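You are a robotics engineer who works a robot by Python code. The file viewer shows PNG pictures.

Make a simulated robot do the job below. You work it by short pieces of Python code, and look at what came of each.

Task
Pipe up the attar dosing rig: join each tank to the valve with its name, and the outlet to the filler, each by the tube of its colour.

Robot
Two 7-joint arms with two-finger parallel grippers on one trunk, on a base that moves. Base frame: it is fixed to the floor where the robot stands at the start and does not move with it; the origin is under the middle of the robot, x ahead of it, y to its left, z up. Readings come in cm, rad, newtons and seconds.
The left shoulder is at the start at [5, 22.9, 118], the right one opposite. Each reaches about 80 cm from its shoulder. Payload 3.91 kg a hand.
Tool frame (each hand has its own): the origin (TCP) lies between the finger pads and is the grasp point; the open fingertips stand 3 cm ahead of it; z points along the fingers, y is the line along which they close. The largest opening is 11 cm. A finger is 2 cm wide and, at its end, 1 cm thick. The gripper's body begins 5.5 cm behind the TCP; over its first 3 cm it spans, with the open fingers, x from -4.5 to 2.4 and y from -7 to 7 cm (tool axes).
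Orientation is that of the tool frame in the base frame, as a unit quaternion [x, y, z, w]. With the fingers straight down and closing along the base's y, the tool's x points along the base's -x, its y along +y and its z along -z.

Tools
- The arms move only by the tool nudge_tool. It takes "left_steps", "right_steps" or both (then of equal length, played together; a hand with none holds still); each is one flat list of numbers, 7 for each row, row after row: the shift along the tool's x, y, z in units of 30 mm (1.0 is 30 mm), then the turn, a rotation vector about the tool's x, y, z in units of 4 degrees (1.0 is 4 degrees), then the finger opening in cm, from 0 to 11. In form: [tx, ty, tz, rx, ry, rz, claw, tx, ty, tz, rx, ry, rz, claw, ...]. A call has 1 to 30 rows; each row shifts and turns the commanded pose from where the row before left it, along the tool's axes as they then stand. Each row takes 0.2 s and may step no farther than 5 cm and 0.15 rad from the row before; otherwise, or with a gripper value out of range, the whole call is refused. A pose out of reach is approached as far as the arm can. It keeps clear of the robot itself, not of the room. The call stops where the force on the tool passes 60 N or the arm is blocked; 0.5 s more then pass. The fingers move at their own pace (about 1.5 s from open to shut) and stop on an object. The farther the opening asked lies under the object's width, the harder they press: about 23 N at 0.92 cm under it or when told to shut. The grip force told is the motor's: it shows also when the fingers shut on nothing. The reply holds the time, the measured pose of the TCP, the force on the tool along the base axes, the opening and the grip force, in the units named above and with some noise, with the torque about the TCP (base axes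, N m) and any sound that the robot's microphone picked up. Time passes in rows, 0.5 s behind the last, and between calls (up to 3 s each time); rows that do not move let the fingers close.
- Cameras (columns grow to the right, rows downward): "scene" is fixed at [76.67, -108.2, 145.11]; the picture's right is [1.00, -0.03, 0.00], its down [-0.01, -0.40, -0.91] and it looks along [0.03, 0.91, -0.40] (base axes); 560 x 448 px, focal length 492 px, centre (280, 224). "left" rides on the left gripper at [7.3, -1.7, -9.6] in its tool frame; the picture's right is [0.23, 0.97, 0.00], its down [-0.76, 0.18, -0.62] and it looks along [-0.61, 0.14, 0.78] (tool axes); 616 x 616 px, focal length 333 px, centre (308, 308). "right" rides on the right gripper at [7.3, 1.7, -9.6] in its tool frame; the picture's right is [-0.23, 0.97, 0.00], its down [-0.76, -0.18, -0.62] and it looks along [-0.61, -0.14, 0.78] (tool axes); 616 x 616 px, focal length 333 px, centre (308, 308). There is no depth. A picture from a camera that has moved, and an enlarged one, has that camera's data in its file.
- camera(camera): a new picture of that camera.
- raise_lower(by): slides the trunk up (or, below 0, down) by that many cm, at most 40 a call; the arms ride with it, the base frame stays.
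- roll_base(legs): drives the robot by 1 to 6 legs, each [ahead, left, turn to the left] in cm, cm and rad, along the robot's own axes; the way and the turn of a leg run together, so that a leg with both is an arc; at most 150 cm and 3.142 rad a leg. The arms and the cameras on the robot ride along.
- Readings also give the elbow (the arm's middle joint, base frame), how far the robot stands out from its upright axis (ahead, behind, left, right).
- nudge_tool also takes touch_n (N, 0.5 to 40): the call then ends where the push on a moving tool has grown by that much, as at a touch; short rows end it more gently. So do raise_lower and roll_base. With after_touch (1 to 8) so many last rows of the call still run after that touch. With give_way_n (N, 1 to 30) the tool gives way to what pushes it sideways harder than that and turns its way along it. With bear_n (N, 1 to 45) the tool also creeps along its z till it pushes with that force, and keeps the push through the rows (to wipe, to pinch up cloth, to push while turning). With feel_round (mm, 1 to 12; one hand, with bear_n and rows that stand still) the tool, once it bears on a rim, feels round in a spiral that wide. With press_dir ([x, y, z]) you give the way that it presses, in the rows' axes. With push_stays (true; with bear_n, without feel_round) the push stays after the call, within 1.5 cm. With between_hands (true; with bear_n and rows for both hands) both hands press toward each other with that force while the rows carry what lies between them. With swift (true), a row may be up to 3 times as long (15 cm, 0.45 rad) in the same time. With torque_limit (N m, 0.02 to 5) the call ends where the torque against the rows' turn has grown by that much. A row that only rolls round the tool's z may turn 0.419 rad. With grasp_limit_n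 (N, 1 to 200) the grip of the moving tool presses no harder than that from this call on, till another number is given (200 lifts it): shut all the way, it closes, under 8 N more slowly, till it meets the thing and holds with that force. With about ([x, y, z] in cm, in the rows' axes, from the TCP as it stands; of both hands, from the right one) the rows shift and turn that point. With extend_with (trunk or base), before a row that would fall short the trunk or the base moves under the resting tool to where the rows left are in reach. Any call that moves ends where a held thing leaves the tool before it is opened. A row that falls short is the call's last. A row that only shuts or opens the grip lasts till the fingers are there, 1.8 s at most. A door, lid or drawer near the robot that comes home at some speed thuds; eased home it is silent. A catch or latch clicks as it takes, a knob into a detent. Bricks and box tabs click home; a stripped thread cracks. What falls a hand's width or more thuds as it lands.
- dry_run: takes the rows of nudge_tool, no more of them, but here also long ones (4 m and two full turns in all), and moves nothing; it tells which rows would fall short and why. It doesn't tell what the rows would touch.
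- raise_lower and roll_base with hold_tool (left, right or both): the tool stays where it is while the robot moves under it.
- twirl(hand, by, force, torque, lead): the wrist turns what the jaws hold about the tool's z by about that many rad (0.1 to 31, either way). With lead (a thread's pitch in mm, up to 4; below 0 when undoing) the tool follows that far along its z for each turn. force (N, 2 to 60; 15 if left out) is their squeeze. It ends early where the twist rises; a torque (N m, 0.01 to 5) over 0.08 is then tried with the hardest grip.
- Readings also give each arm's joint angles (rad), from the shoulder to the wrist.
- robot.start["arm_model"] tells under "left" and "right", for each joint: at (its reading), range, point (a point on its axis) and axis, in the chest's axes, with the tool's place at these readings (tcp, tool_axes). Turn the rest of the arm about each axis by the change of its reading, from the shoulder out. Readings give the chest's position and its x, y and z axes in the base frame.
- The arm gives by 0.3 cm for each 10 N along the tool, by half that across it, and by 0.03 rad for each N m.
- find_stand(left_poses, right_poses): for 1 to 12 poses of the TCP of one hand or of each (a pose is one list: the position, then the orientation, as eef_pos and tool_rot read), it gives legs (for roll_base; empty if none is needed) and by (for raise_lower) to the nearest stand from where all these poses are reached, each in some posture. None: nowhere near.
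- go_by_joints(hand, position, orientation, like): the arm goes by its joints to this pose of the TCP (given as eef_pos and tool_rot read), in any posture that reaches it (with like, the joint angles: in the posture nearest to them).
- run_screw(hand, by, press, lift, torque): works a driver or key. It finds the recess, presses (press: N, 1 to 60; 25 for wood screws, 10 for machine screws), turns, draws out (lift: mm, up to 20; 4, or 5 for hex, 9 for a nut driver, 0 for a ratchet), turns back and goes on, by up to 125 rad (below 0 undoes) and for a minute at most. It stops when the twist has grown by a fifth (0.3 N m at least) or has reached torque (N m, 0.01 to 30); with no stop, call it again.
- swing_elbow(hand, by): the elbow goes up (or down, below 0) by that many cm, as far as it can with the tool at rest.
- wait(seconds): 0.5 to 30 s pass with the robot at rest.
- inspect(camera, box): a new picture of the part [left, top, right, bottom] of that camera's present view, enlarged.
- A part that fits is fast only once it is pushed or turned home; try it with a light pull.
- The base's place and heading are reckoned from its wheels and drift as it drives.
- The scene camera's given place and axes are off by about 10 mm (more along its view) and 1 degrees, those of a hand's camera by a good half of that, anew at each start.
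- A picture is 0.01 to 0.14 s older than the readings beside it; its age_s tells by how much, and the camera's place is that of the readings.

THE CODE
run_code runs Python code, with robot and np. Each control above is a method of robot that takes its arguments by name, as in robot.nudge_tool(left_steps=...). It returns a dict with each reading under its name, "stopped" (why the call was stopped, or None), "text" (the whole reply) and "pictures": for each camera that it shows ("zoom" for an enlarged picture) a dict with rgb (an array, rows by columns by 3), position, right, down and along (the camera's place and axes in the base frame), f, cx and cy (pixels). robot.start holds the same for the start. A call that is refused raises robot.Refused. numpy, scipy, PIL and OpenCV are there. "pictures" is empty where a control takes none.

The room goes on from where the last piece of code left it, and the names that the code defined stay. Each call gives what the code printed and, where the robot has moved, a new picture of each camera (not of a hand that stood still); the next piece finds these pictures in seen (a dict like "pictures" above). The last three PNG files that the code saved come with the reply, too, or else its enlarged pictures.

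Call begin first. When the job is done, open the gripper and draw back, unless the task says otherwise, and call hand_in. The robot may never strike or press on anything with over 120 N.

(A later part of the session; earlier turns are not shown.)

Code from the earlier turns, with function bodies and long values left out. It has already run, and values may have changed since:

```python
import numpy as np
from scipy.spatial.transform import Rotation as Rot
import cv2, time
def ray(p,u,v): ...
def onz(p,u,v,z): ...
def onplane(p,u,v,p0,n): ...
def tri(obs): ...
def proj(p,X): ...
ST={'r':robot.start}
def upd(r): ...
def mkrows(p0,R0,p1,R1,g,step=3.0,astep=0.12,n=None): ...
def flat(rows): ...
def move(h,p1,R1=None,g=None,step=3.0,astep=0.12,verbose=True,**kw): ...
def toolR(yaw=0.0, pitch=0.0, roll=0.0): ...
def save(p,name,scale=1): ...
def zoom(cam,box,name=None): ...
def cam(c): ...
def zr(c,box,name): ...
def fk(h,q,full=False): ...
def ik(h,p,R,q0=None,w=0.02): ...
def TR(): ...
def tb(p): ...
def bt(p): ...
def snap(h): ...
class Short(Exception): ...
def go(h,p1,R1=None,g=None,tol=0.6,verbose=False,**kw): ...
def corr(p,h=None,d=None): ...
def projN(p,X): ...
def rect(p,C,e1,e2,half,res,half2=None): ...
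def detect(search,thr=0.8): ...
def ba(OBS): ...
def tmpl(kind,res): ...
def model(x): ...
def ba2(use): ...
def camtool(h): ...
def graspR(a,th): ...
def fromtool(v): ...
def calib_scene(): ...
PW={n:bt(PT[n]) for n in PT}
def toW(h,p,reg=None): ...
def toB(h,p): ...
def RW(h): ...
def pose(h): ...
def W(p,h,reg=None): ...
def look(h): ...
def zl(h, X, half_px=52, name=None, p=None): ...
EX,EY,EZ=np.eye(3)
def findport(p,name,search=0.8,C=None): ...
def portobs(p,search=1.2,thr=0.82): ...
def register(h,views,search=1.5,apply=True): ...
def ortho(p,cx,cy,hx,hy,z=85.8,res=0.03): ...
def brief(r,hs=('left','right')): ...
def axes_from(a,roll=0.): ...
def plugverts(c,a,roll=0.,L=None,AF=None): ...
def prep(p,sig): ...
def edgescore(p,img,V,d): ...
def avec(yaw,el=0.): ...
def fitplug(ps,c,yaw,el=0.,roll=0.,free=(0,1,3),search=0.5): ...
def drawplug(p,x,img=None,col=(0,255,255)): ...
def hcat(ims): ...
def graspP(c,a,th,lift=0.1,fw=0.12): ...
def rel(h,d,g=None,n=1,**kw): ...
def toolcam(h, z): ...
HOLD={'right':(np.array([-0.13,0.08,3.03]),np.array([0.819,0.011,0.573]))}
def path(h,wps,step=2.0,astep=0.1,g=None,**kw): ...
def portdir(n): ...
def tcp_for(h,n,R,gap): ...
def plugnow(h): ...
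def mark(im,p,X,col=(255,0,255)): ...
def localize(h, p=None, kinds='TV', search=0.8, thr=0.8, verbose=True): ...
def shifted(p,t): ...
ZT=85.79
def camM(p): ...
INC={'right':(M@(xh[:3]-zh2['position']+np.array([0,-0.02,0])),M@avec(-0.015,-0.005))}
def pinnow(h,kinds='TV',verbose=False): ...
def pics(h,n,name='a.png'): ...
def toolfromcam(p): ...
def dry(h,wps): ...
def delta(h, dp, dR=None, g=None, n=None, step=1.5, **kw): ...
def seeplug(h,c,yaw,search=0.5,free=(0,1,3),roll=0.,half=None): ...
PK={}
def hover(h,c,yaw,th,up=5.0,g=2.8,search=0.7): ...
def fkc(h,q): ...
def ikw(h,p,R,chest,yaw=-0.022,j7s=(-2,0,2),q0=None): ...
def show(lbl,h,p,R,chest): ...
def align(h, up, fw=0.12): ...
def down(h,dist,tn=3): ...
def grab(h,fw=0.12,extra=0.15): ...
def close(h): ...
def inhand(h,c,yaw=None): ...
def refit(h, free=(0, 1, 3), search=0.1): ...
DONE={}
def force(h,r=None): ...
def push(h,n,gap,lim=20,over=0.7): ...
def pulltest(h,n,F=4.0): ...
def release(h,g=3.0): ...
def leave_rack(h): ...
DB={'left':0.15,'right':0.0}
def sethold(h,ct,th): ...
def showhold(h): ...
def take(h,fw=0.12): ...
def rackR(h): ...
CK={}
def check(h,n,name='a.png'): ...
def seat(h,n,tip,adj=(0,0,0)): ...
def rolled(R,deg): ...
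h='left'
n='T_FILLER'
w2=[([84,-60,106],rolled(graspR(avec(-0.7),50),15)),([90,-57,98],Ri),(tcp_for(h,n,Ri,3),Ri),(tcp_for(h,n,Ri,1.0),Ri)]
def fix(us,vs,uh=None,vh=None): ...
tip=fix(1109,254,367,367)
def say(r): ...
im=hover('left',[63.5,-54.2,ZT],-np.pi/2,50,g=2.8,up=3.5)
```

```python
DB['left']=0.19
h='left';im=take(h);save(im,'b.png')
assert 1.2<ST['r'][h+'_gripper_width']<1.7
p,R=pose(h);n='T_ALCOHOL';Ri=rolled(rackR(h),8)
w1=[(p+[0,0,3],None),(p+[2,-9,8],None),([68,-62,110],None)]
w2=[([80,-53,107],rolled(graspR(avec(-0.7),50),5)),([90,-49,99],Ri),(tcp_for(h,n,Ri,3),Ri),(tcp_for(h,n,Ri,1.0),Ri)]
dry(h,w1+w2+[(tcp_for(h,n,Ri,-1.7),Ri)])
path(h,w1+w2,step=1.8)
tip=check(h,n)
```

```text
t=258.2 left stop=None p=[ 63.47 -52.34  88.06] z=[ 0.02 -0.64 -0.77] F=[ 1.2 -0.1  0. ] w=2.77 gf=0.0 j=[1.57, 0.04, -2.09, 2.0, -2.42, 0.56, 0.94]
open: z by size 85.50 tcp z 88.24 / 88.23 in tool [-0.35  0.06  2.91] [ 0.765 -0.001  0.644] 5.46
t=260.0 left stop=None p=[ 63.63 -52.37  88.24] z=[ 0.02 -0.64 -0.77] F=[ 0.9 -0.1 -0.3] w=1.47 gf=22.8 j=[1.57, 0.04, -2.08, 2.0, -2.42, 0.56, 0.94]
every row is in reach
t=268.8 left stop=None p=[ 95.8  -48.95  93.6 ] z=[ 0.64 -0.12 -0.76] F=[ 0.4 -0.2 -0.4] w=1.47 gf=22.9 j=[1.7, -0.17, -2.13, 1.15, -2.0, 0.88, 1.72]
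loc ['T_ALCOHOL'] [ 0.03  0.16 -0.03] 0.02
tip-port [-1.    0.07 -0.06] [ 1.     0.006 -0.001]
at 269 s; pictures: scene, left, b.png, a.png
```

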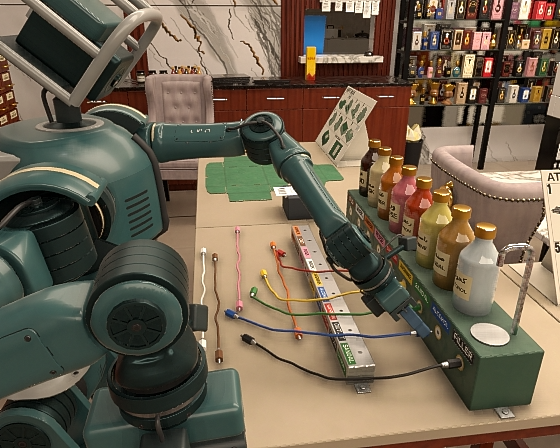

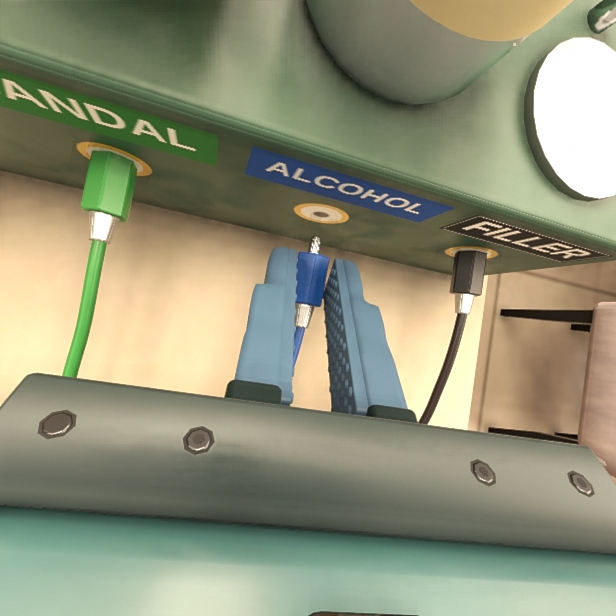

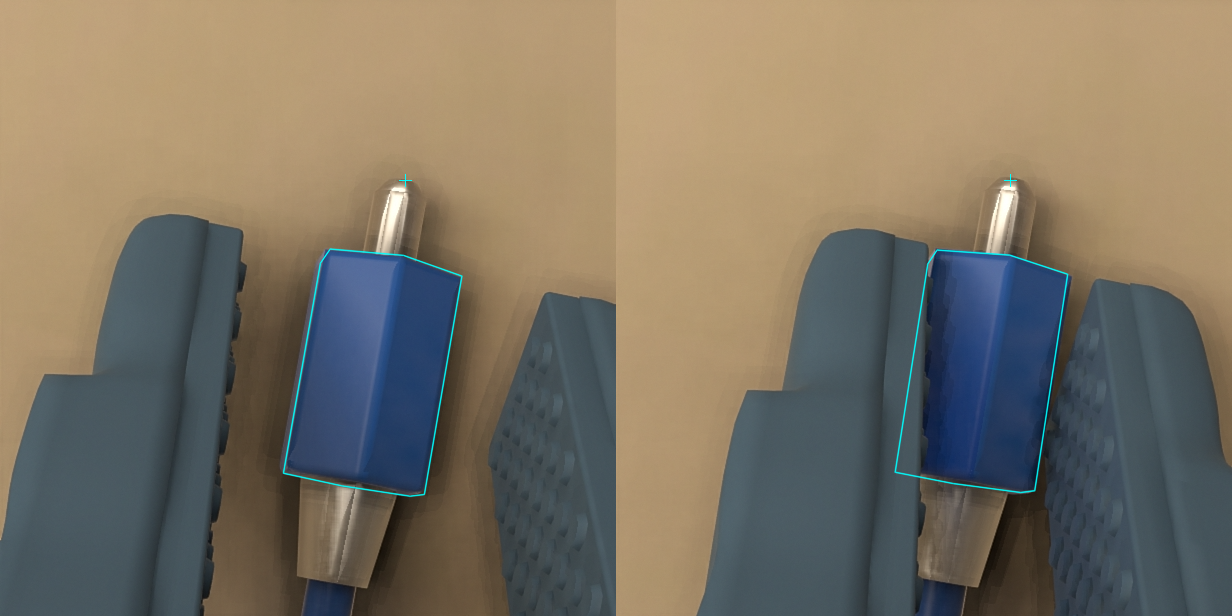

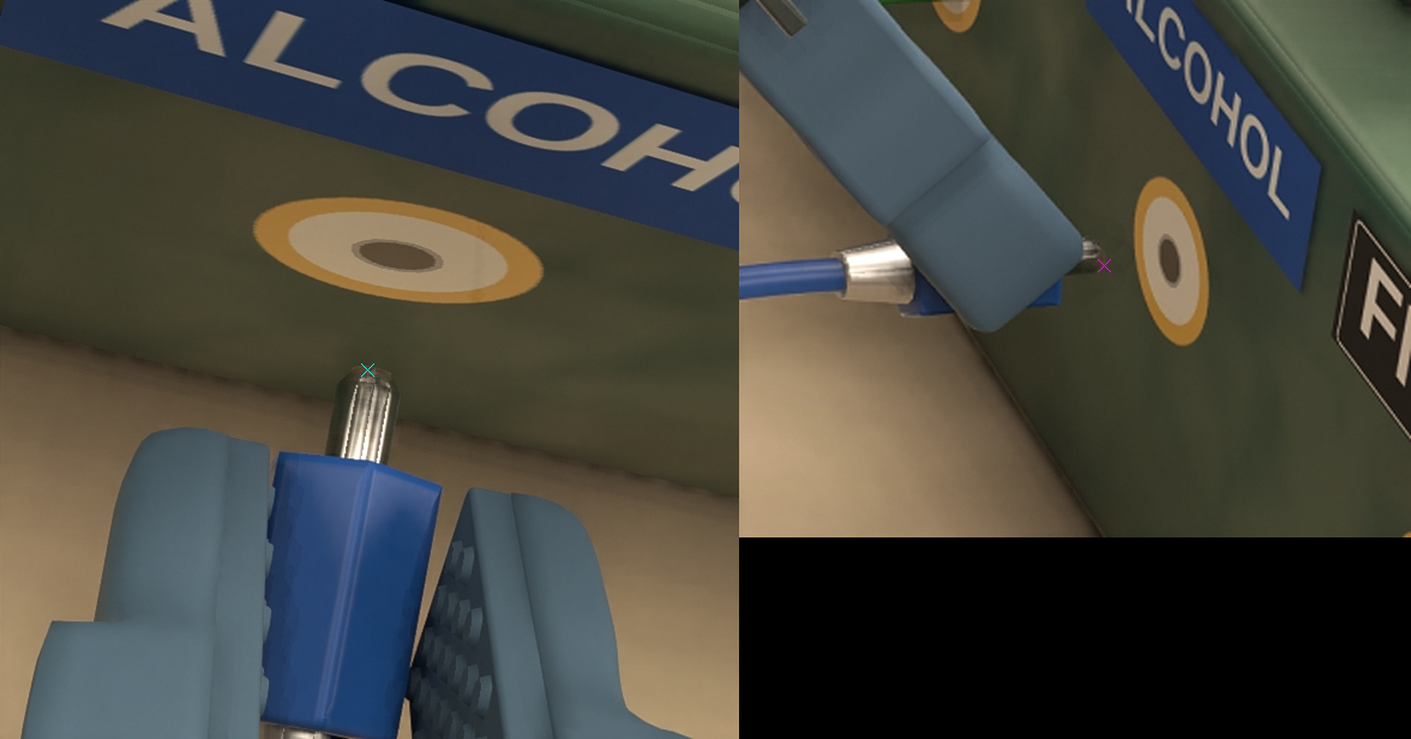

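```python
tip=fix(1102,255,367,367)
if seat(h,n,tip):
    release(h);p,R=pose(h)
    path(h,[(p+[-1.5,0.3,3],None),(p+[-8,3,12],None),([76,-24,110],graspR(avec(-1.2),52))],step=1.5)
    delta(h,[0,0,0],g=11,n=1)
    v=look('left');save(ortho(v,76,-34,22,26,res=0.05),'b.png')
```

```text
fixed [-0.03  0.06  0.17] [0.01 0.01]
travel 1.48 (seat at 1.37) F=[-12.6   4.3   1.4]
  >> heard: snap
pull 2.5 N, moved 0.02
T_ALCOHOL seated
t=285.1 left stop=None p=[ 76.13 -23.95 109.9 ] z=[ 0.22 -0.58 -0.79] F=[ 0.7  0.3 -0.4] w=2.96 gf=0.1 j=[2.19, 1.12, -2.01, 2.23, -1.18, 0.86, -0.18]
at 286 s; pictures: scene, left, a.png, b.png
```

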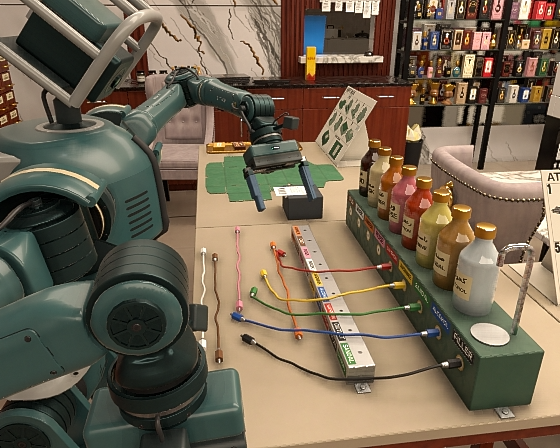

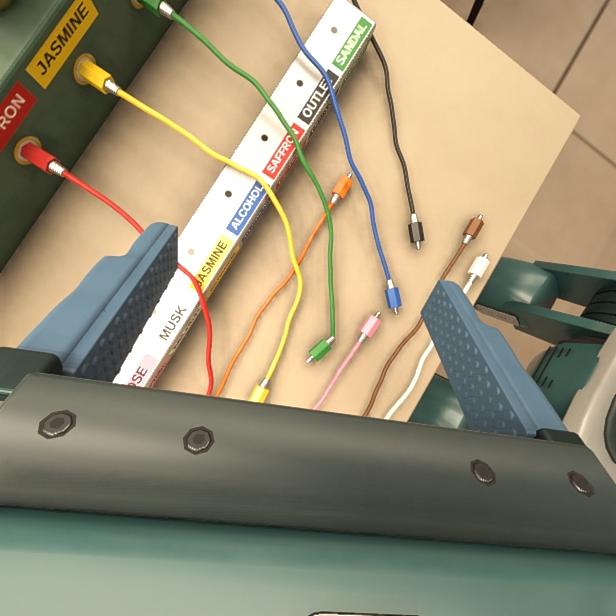

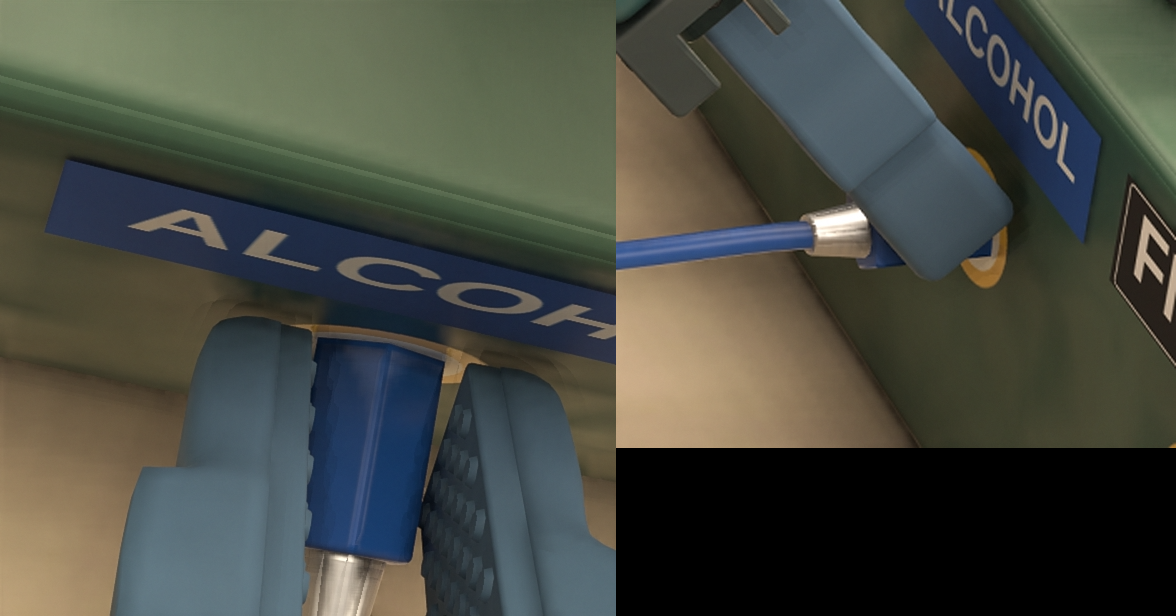

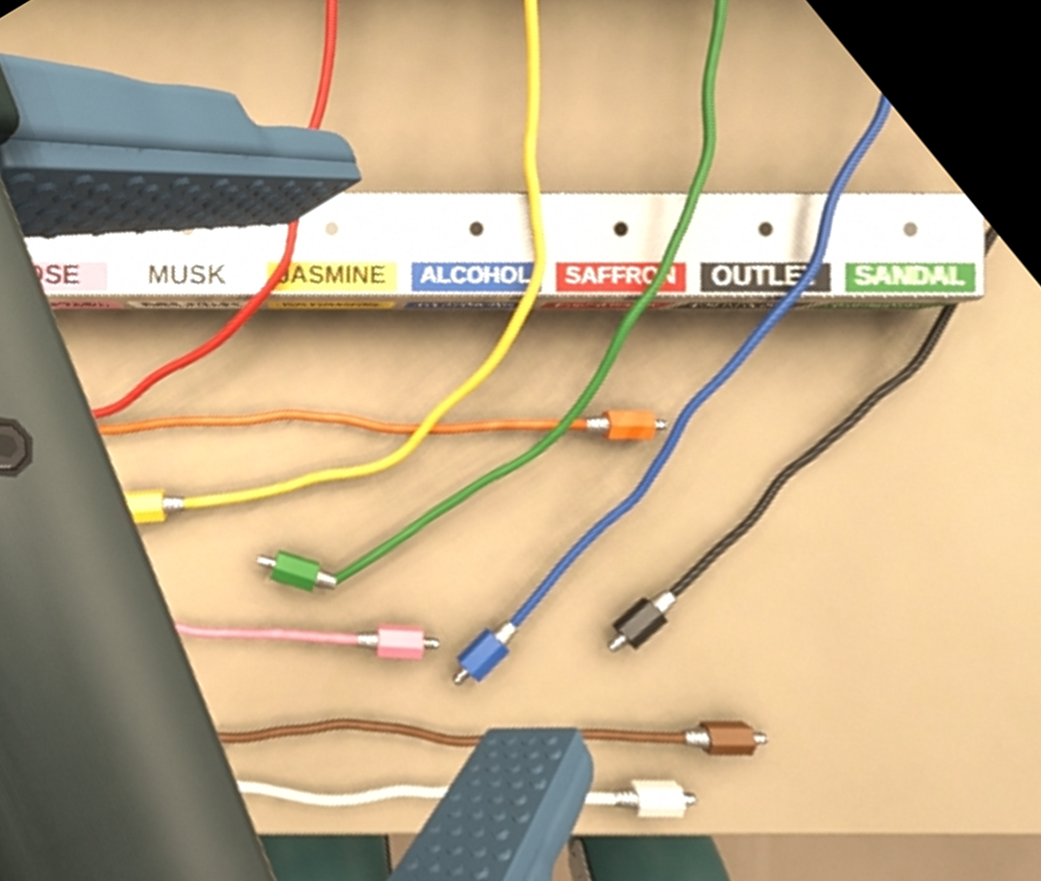

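```python
path('left',[([70,4,114],graspR(avec(-1.2),65)),([62,14,112],graspR(avec(-1.2),80))],g=2.8)
def railR(h,phi):
    a=HOLD[h][1];th=np.arctan2(a[0],a[2]);f=avec(np.radians(phi))
    z=np.sin(th)*f-np.cos(th)*EZ;x=-np.cos(th)*f-np.sin(th)*EZ
    R=Rot.from_matrix(np.array([x,np.cross(z,x),z]).T)
    aw=R.apply(a);return Rot.from_rotvec(np.cross(aw,-EZ)*0.7)*R
h='right'
path(h,[([68,-66,110],graspR(avec(np.radians(100)),80)),([70,-46,104],graspR(avec(np.radians(135)),50))],g=2.8)
vr=[look(h)]
im=hover(h,[66.9,-38.0,ZT],np.radians(135),45,g=2.8,up=3.5);save(im,'a.png')
```

```text
t=291.3 left stop=None p=[ 62.13  14.07 112.03] z=[ 0.06 -0.16 -0.98] F=[0.1 0.4 0. ] w=2.81 gf=0.1 j=[1.85, 1.91, -1.32, 1.9, -1.31, 2.01, -1.1]
t=296.6 right stop=None p=[ 70.1  -45.87 103.8 ] z=[-0.46  0.45 -0.77] F=[ 0.7 -0.1 -0.1] w=2.78 gf=0.0 j=[1.36, 0.74, -1.28, 1.94, -1.01, 1.51, -1.18]
t=298.5 right stop=None p=[ 68.2  -39.34  91.54] z=[-0.5   0.5  -0.71] F=[-0.3 -1.1  0. ] w=2.78 gf=0.0 j=[1.11, 0.59, -1.42, 1.84, -1.23, 1.27, -1.28]
plug [ 68.095 -38.23   85.79    2.354] 3.03
at 299 s; pictures: scene, right, left, a.png
```

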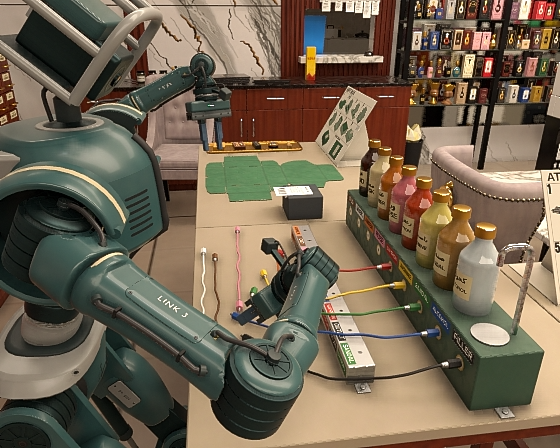

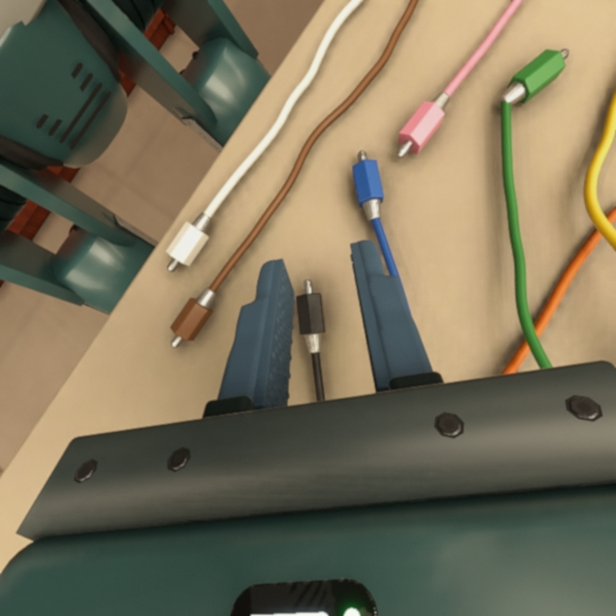

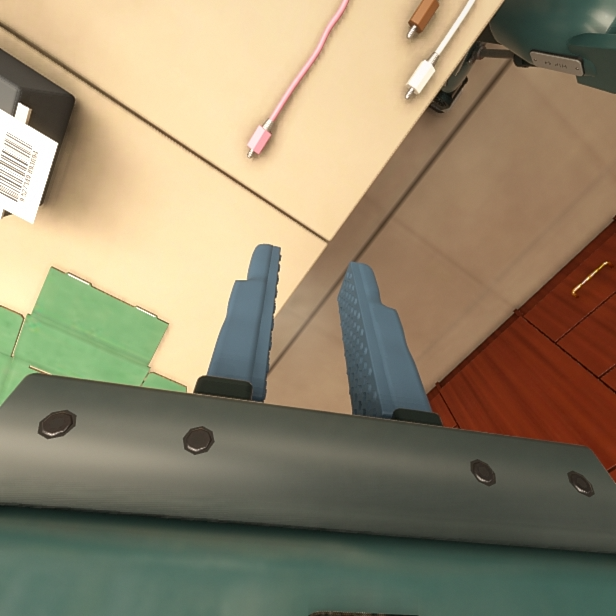

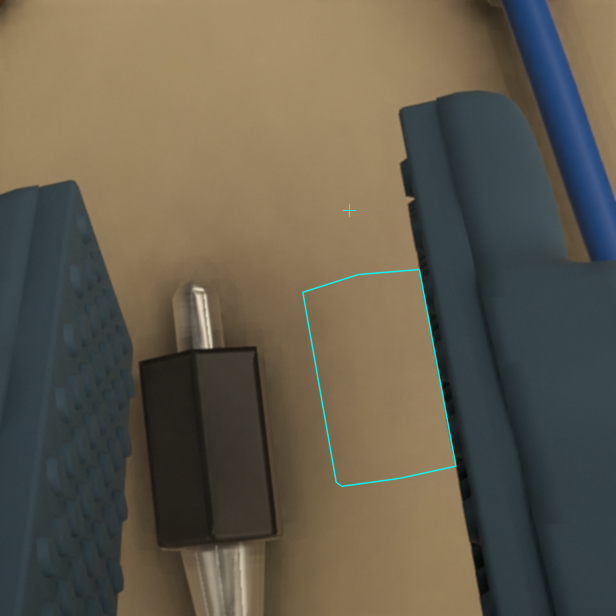

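```python
def click(h,u,v,ut,vt,p=None):
    p=W(seen[h],h) if p is None else p
    c=onz(p,u,v,ZT);t=onz(p,ut,vt,ZT);return c,np.arctan2(t[1]-c[1],t[0]-c[0])
c,yaw=click(h,311,313,308,281);print(c,np.degrees(yaw),ST['r']['right_elbow'])
im=hover(h,c,yaw,45,g=2.8,up=2.5,search=0.4);save(im,'a.png')
```

```text
[ 66.91020688 -39.92260813  85.79      ] 130.77048160047082 [74.36, -67.43, 106.13]
t=299.4 right stop=None p=[ 68.2  -41.38  90.47] z=[-0.46  0.54 -0.71] F=[-0.5 -0.5  0.6] w=2.78 gf=0.0 j=[1.07, 0.67, -1.42, 1.88, -1.25, 1.22, -1.27]
plug [ 66.998 -39.896  85.79    2.296] 4.08
at 299 s; pictures: scene, right, a.png
```

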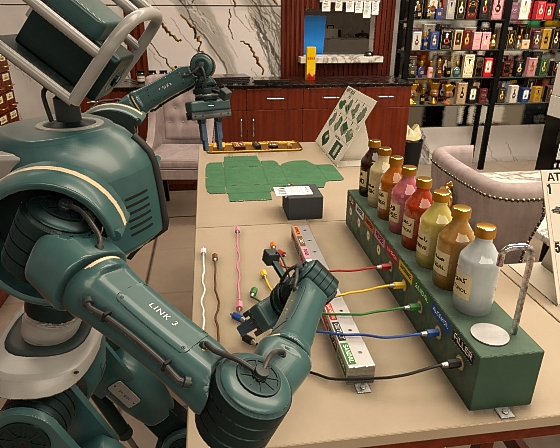

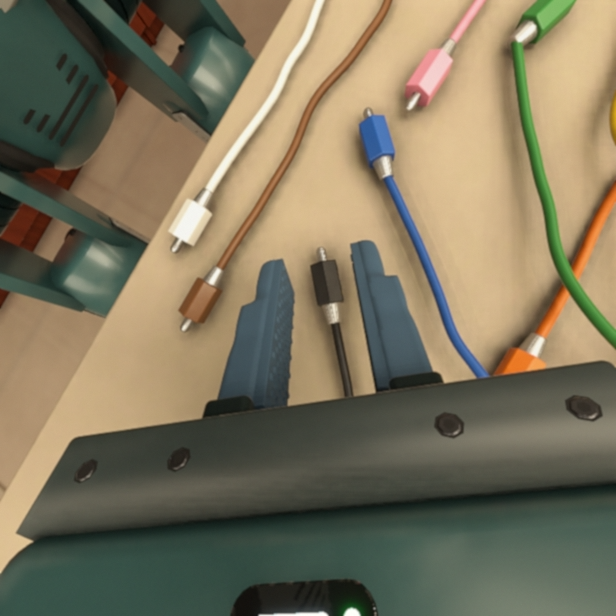

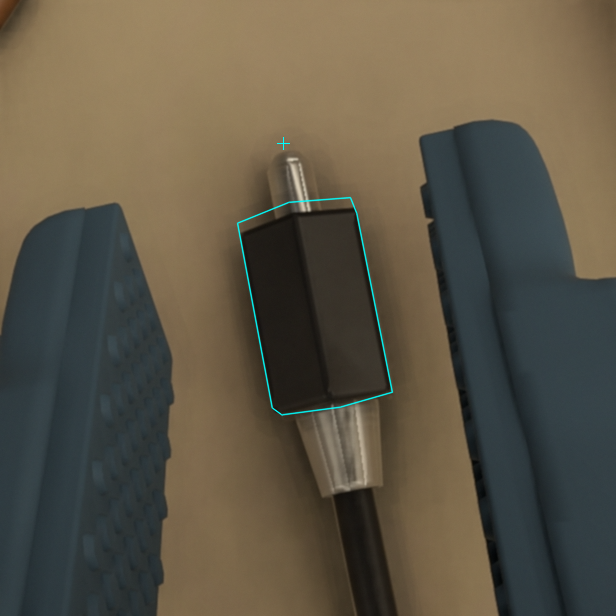

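```python
z=PK[h]['z'];x=PK[h]['x']
xa,sa=fitplug([z],x[:3],x[3],free=(0,1,3,4,5),search=0.25);print(xa.round(3),sa)
xb,sb=fitplug([z],x[:3],x[3],free=(0,1,2,3),search=0.25);print(xb.round(3),sb)
zz=zl(h,x[:3],52);g=np.clip((zz['rgb']/255.)**0.5*255,0,255).astype(np.uint8)
save(hcat([drawplug(z,xa),drawplug(z,xb),g]),'a.png')
```

```text
[ 67.047 -39.947  85.79    2.287   0.125   0.003   2.19    1.33 ] 4.733921527862549
[ 67.017 -39.942  85.551   2.294   0.      0.      2.19    1.33 ] 4.277548789978027
at 299 s; pictures: a.png
```

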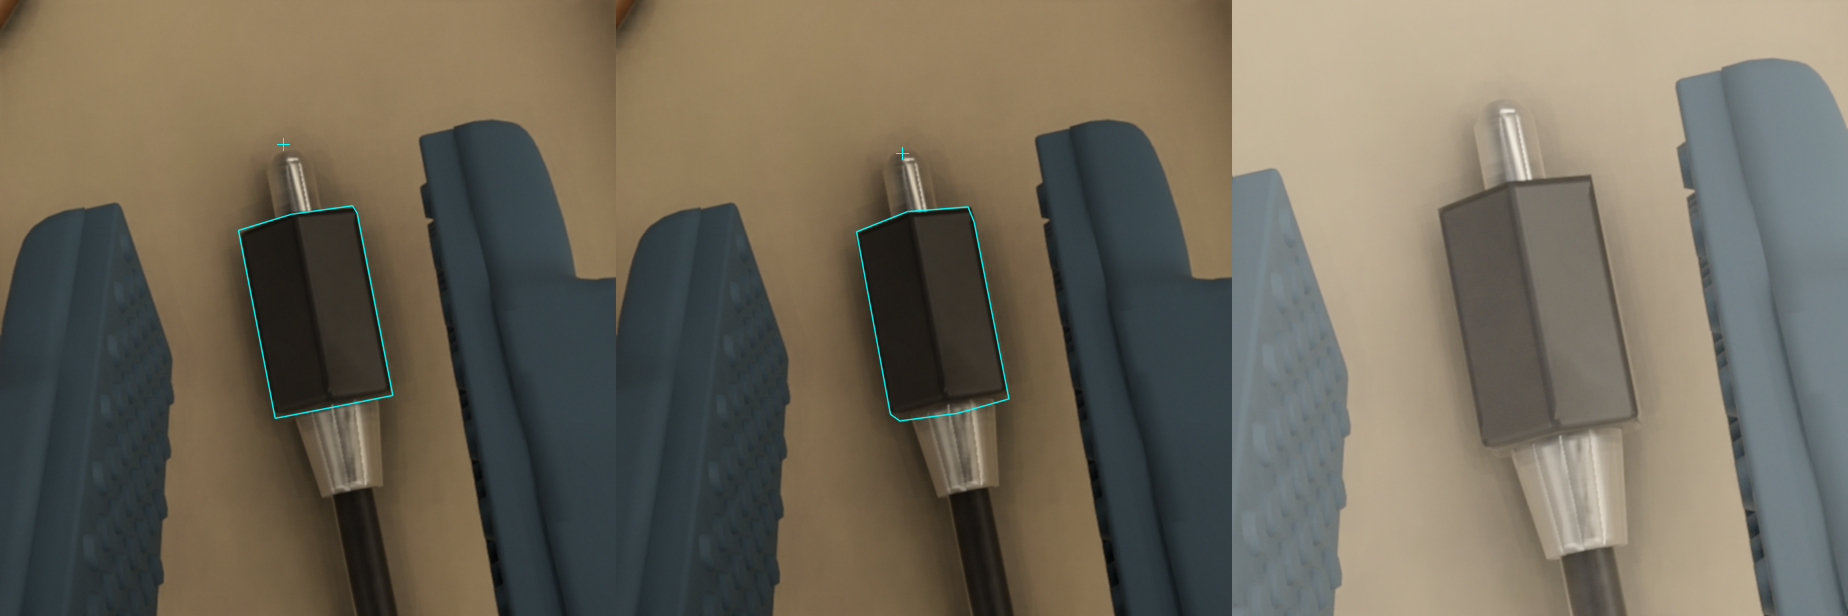

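```python
def edgescore(p,img,V,d):
    uv=projN(p,V).astype(np.float32);ix=cv2.convexHull(uv,returnPoints=False)[:,0];jx=np.roll(ix,-1)
    A=uv[ix];B=uv[jx];ln=np.linalg.norm(B-A,axis=1)+1e-6
    t=np.linspace(0.08,0.92,10)[None,:,None];P=A[:,None]+(B-A)[:,None]*t
    n=((B-A)/ln[:,None])[:,::-1]*[1,-1]
    P1=(P+d*n[:,None]-.5).astype(np.float32);P2=(P-d*n[:,None]-.5).astype(np.float32)
    c1=cv2.remap(img,P1[...,0],P1[...,1],cv2.INTER_LINEAR);c2=cv2.remap(img,P2[...,0],P2[...,1],cv2.INTER_LINEAR)
    g=np.sqrt(np.linalg.norm(c1-c2,axis=-1));w=ln*np.where((ix>5)&(jx>5),0.25,1.)
    return (g.mean(1)*w).sum()/w.sum()
x,s=fitplug([z],x[:3],x[3],search=0.25);PK[h]['x']=x;print(x)
im=take(h,fw=0.18);save(im,'b.png')
assert 1.2<ST['r'][h+'_gripper_width']<1.7
n='V_OUTLET';Ri=railR(h,0);p,R=pose(h);print(Ri.apply(HOLD[h][1]))
w1=[(p+[0,0,4],None),([74,-47,103],None),([80,-46,104],railR(h,-20))]
w2=[([83,-44,100],Ri),(tcp_for(h,n,Ri,3),Ri),(tcp_for(h,n,Ri,1.0),Ri)]
dry(h,w1+w2+[(tcp_for(h,n,Ri,-1.7),Ri)])
```

```text
[ 67.07889509 -39.98449036  85.79         2.29228841   0.           0.           2.19         1.33      ]
t=301.2 right stop=None p=[ 68.21 -41.6   87.88] z=[-0.46  0.53 -0.71] F=[-0.3 -0.3  0. ] w=2.78 gf=0.0 j=[1.03, 0.66, -1.44, 1.83, -1.27, 1.21, -1.33]
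open: z by size 85.73 tcp z 87.89 / 87.91 in tool [-0.12  0.07  2.84] [0.707 0.004 0.707] 4.05
t=303.1 right stop=None p=[ 68.25 -41.69  87.92] z=[-0.46  0.53 -0.71] F=[0.1 1.4 0. ] w=1.48 gf=22.7 j=[1.03, 0.66, -1.44, 1.83, -1.27, 1.21, -1.33]
[-0.          0.00300001 -0.9999955 ]
every row is in reach
at 303 s; pictures: scene, right, b.png
```

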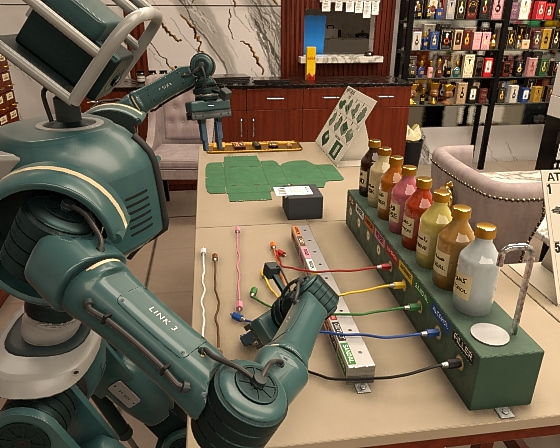

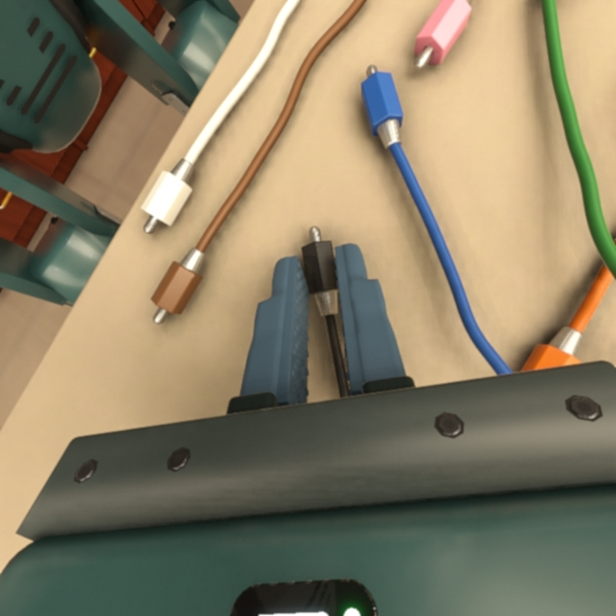

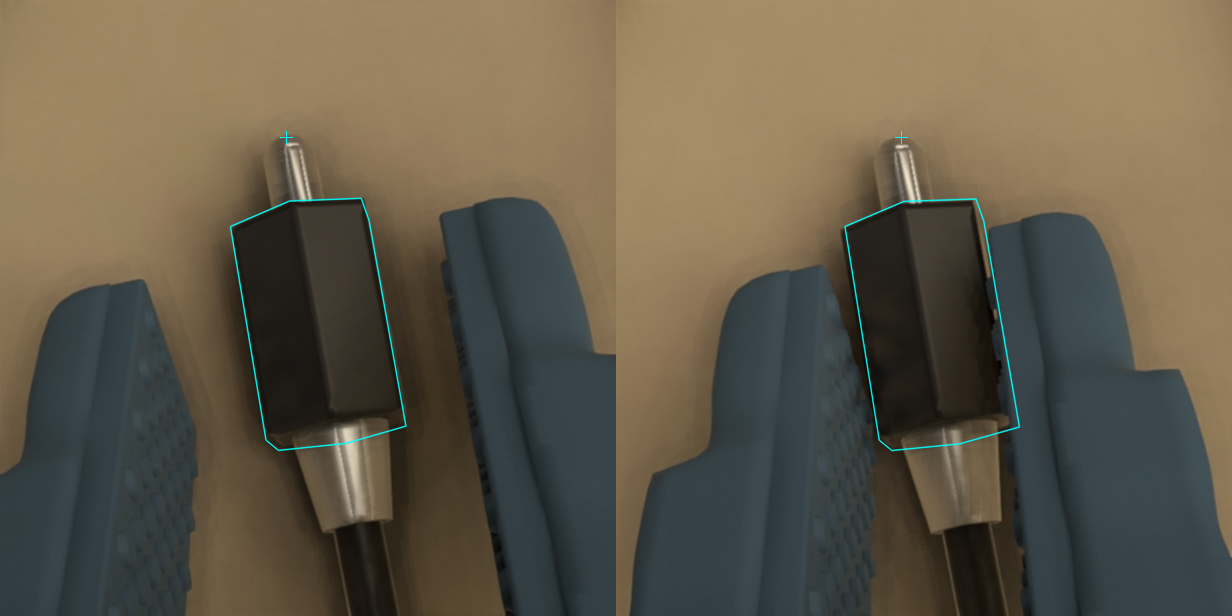

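```python
path(h,w1,step=1.6,astep=0.09)
s1=zoom('scene',[220,200,500,424]);save(s1,'a.png',1.3)
```

```text
t=310.2 right stop=None p=[ 79.97 -45.89 103.87] z=[ 0.66 -0.25 -0.71] F=[-0.6  0.1  0.1] w=1.48 gf=22.9 j=[1.78, 0.38, -1.78, 2.16, -2.15, 1.75, -1.06]
at 310 s; pictures: scene, right, a.png
```

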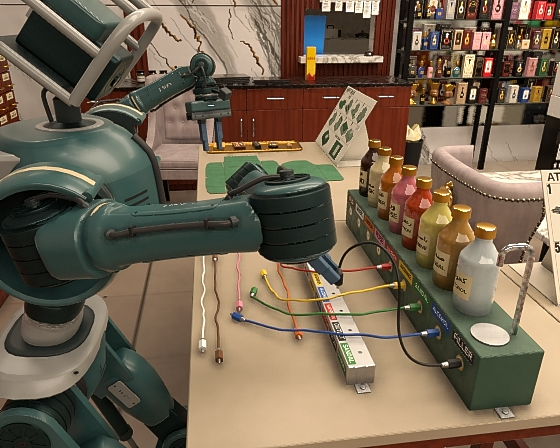

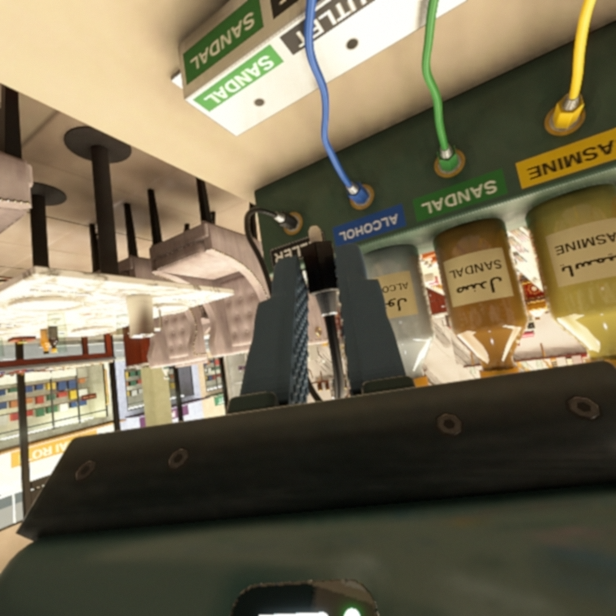

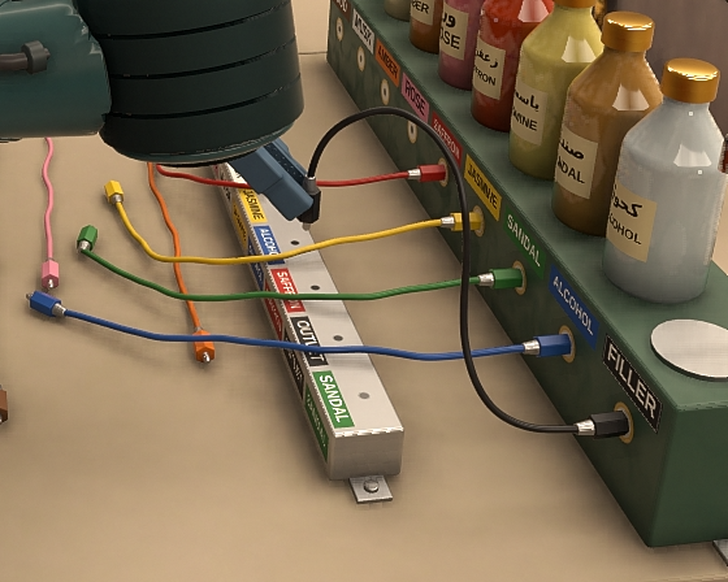

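```python
path(h,w2,step=1.5);print(ST['r']['right_elbow'])
tip=check(h,n)
```

```text
t=312.3 right stop=None p=[ 83.69 -43.97  94.05] z=[ 0.71 -0.01 -0.71] F=[-0.1 -0.1 -0.4] w=1.48 gf=22.7 j=[1.61, 0.43, -1.97, 2.06, -2.53, 1.37, -1.28]
[78.57, -62.87, 118.45]
loc ['V_SAFFRON', 'V_OUTLET', 'V_SANDAL'] [-0.3   0.07 -0.09] 0.27
tip-port [-0.01  0.24  1.14] [ 0.002  0.001 -1.   ]
at 313 s; pictures: scene, right, a.png
```

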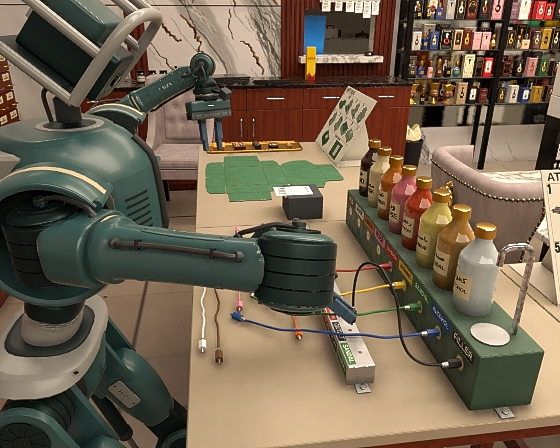

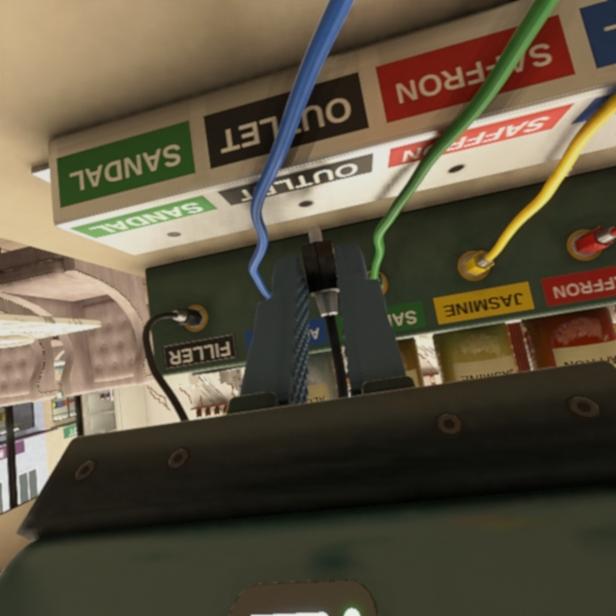

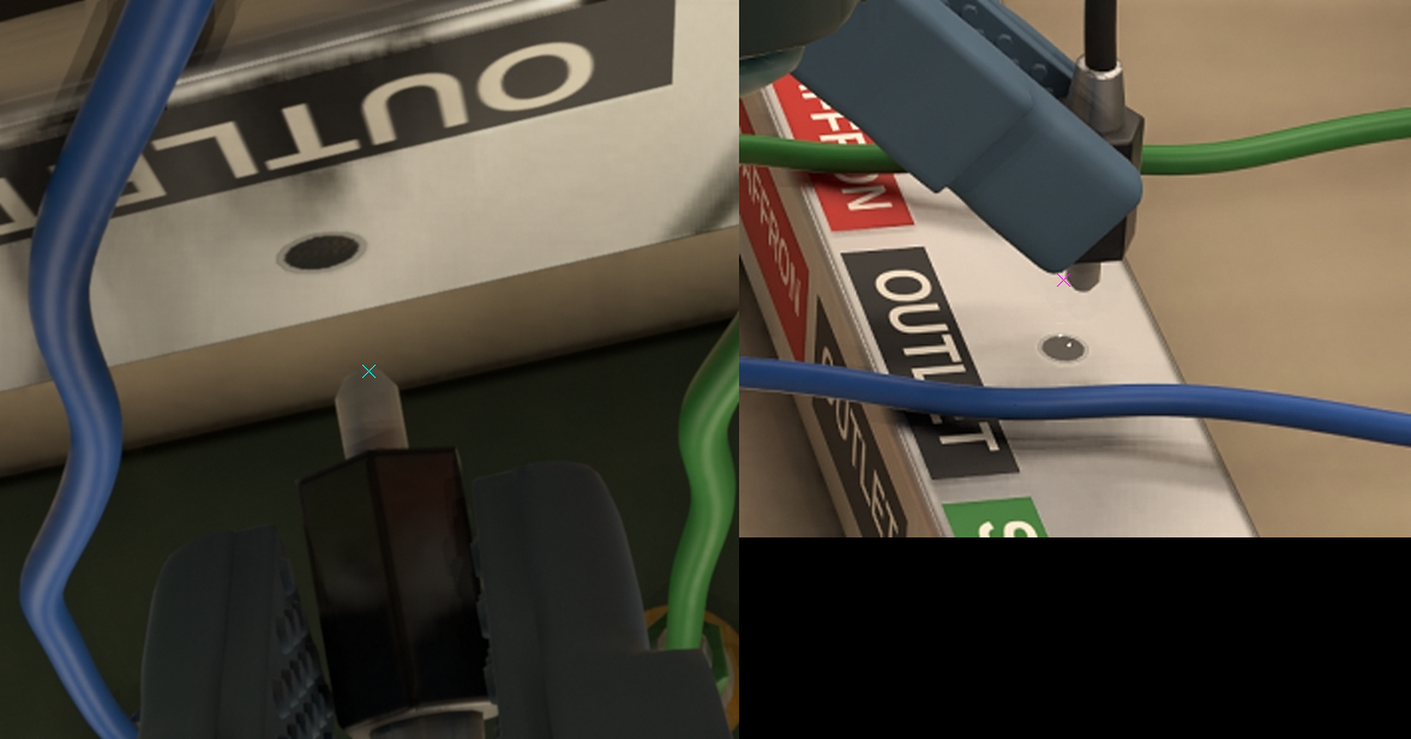

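```python
tip=fix(1084,286,367,369)
F=onplane(CK['zs'],1100/1.2-616,68/1.2,tip,EY);print('ferrule-tip',(F-tip).round(2))
def learn(h,X):
    M=camM(CK['zh']);d=M@(X-CK['tip']);INC[h]=(INC[h][0]+d,INC[h][1])
learn(h,tip)
delta(h,PW[n]+0.45*EZ-tip,n=2)
tip=check(h,n)
```

```text
fixed [ 0.33 -0.04 -0.14] [0.01 0.01]
ferrule-tip [-0.01  0.    4.06]
loc ['V_SAFFRON', 'V_OUTLET', 'V_SANDAL'] [-0.1   0.14 -0.09] 0.18
tip-port [0.01 0.02 0.4 ] [ 0.002  0.002 -1.   ]
at 314 s; pictures: scene, right, a.png
```

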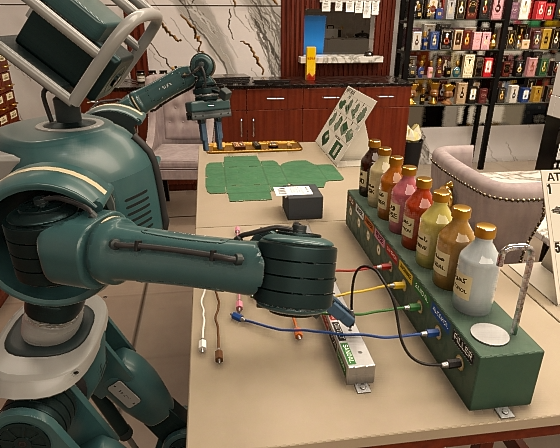

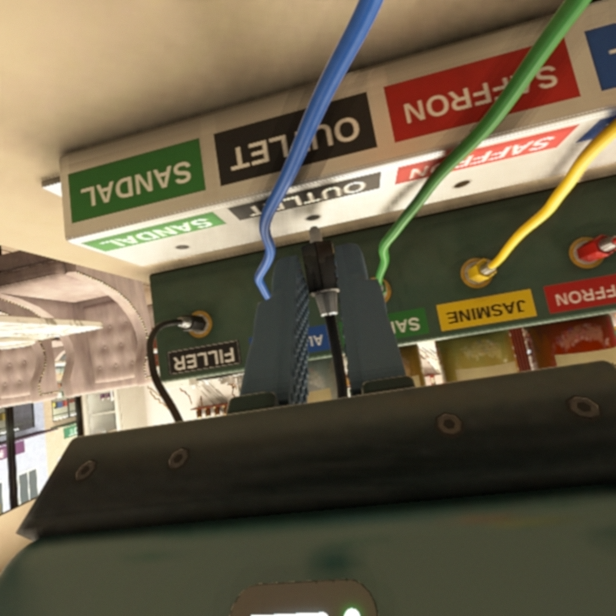

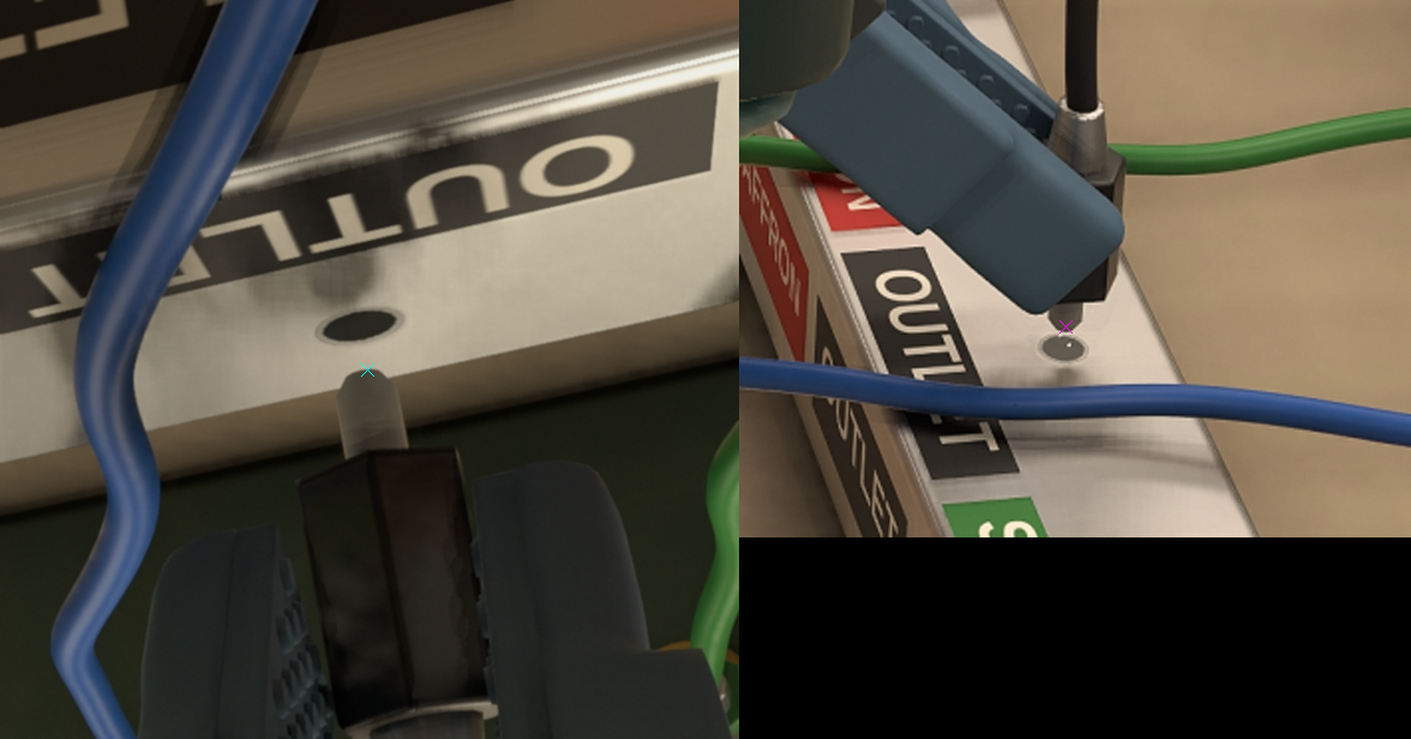

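```python
def leave_rail(h,g=2.6):
    release(h,g);p,R=pose(h);f=R.apply(EZ);f[2]=0;f/=np.linalg.norm(f)
    path(h,[(p-f*3+[0,0,2],None),(p-f*8+[0,0,12],None)],step=1.5)
if seat(h,n,tip):
    leave_rail(h)
    save(zoom('scene',[220,200,500,424]),'b.png',1.3)
```

```text
travel 1.43 (seat at 1.37) F=[-1.6  0.7 10.7]
  >> heard: snap
pull 1.4 N, moved 0.02
V_OUTLET NOT seated
at 323 s; pictures: scene, right, a.png
```

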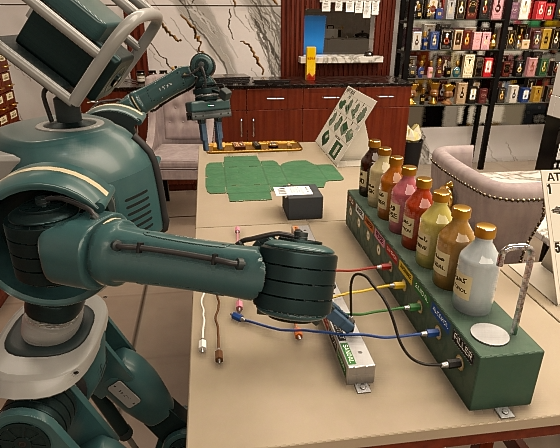

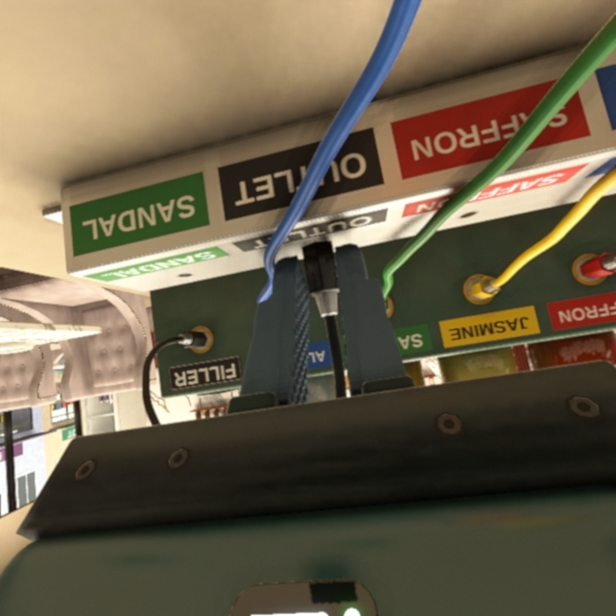

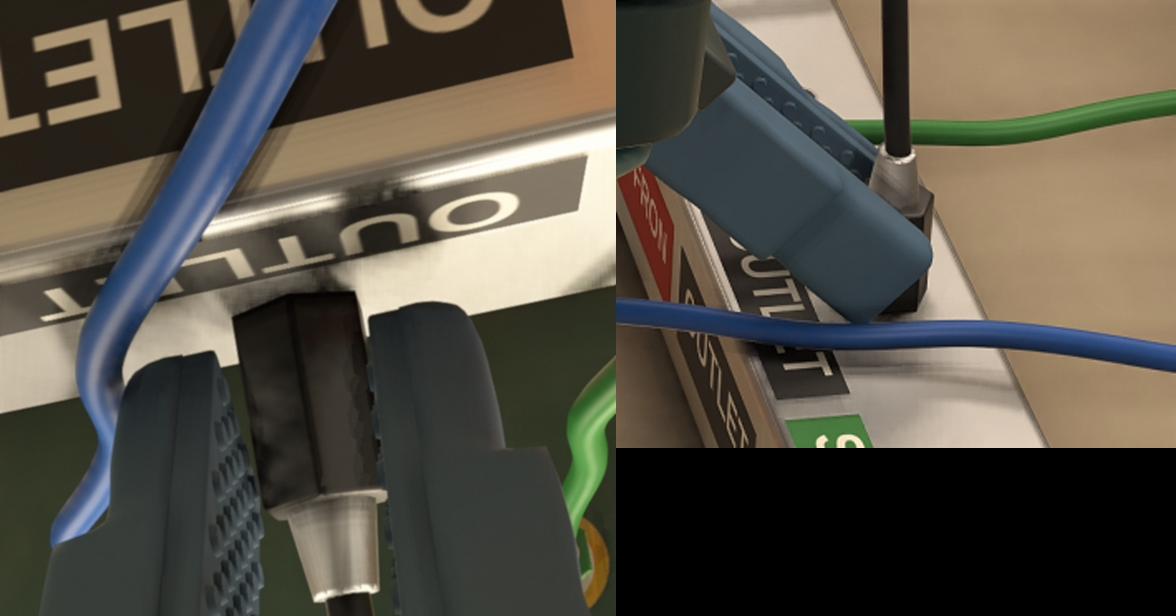

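```python
def pulltest(h,n,F=3.5):
    d=portdir(n)
    r=upd(robot.wait(seconds=0.5));f=force(h)@d;p0=pose(h)[0];tot=0
    for i in range(4):
        s=float(np.clip((F+0.5-f)*0.05,0.08,0.7));r=delta(h,-d*s,n=2);say(r);r=upd(robot.wait(seconds=0.5));f=force(h)@d
        mv=-(pose(h)[0]-p0)@d
        if f>F-0.5 or mv>0.25: break
    print('pull %.1f N, moved %.2f'%(f,mv))
    ok=f>F-0.5 and mv<0.25
    r=delta(h,d*max(f,0)*0.06,n=2);say(r)
    return ok
if pulltest(h,n):
    DONE[n]=1;leave_rail(h)
    save(zoom('scene',[220,200,500,424]),'b.png',1.3)
```

```text
pull 4.3 N, moved 0.01
t=328.5 right stop=None p=[ 75.34 -44.19 104.23] z=[ 0.71 -0.   -0.71] F=[ 0.5 -0.1  0.4] w=2.57 gf=0.0 j=[1.79, 0.46, -1.76, 2.4, -2.24, 1.64, -1.21]
at 328 s; pictures: scene, right, b.png
```

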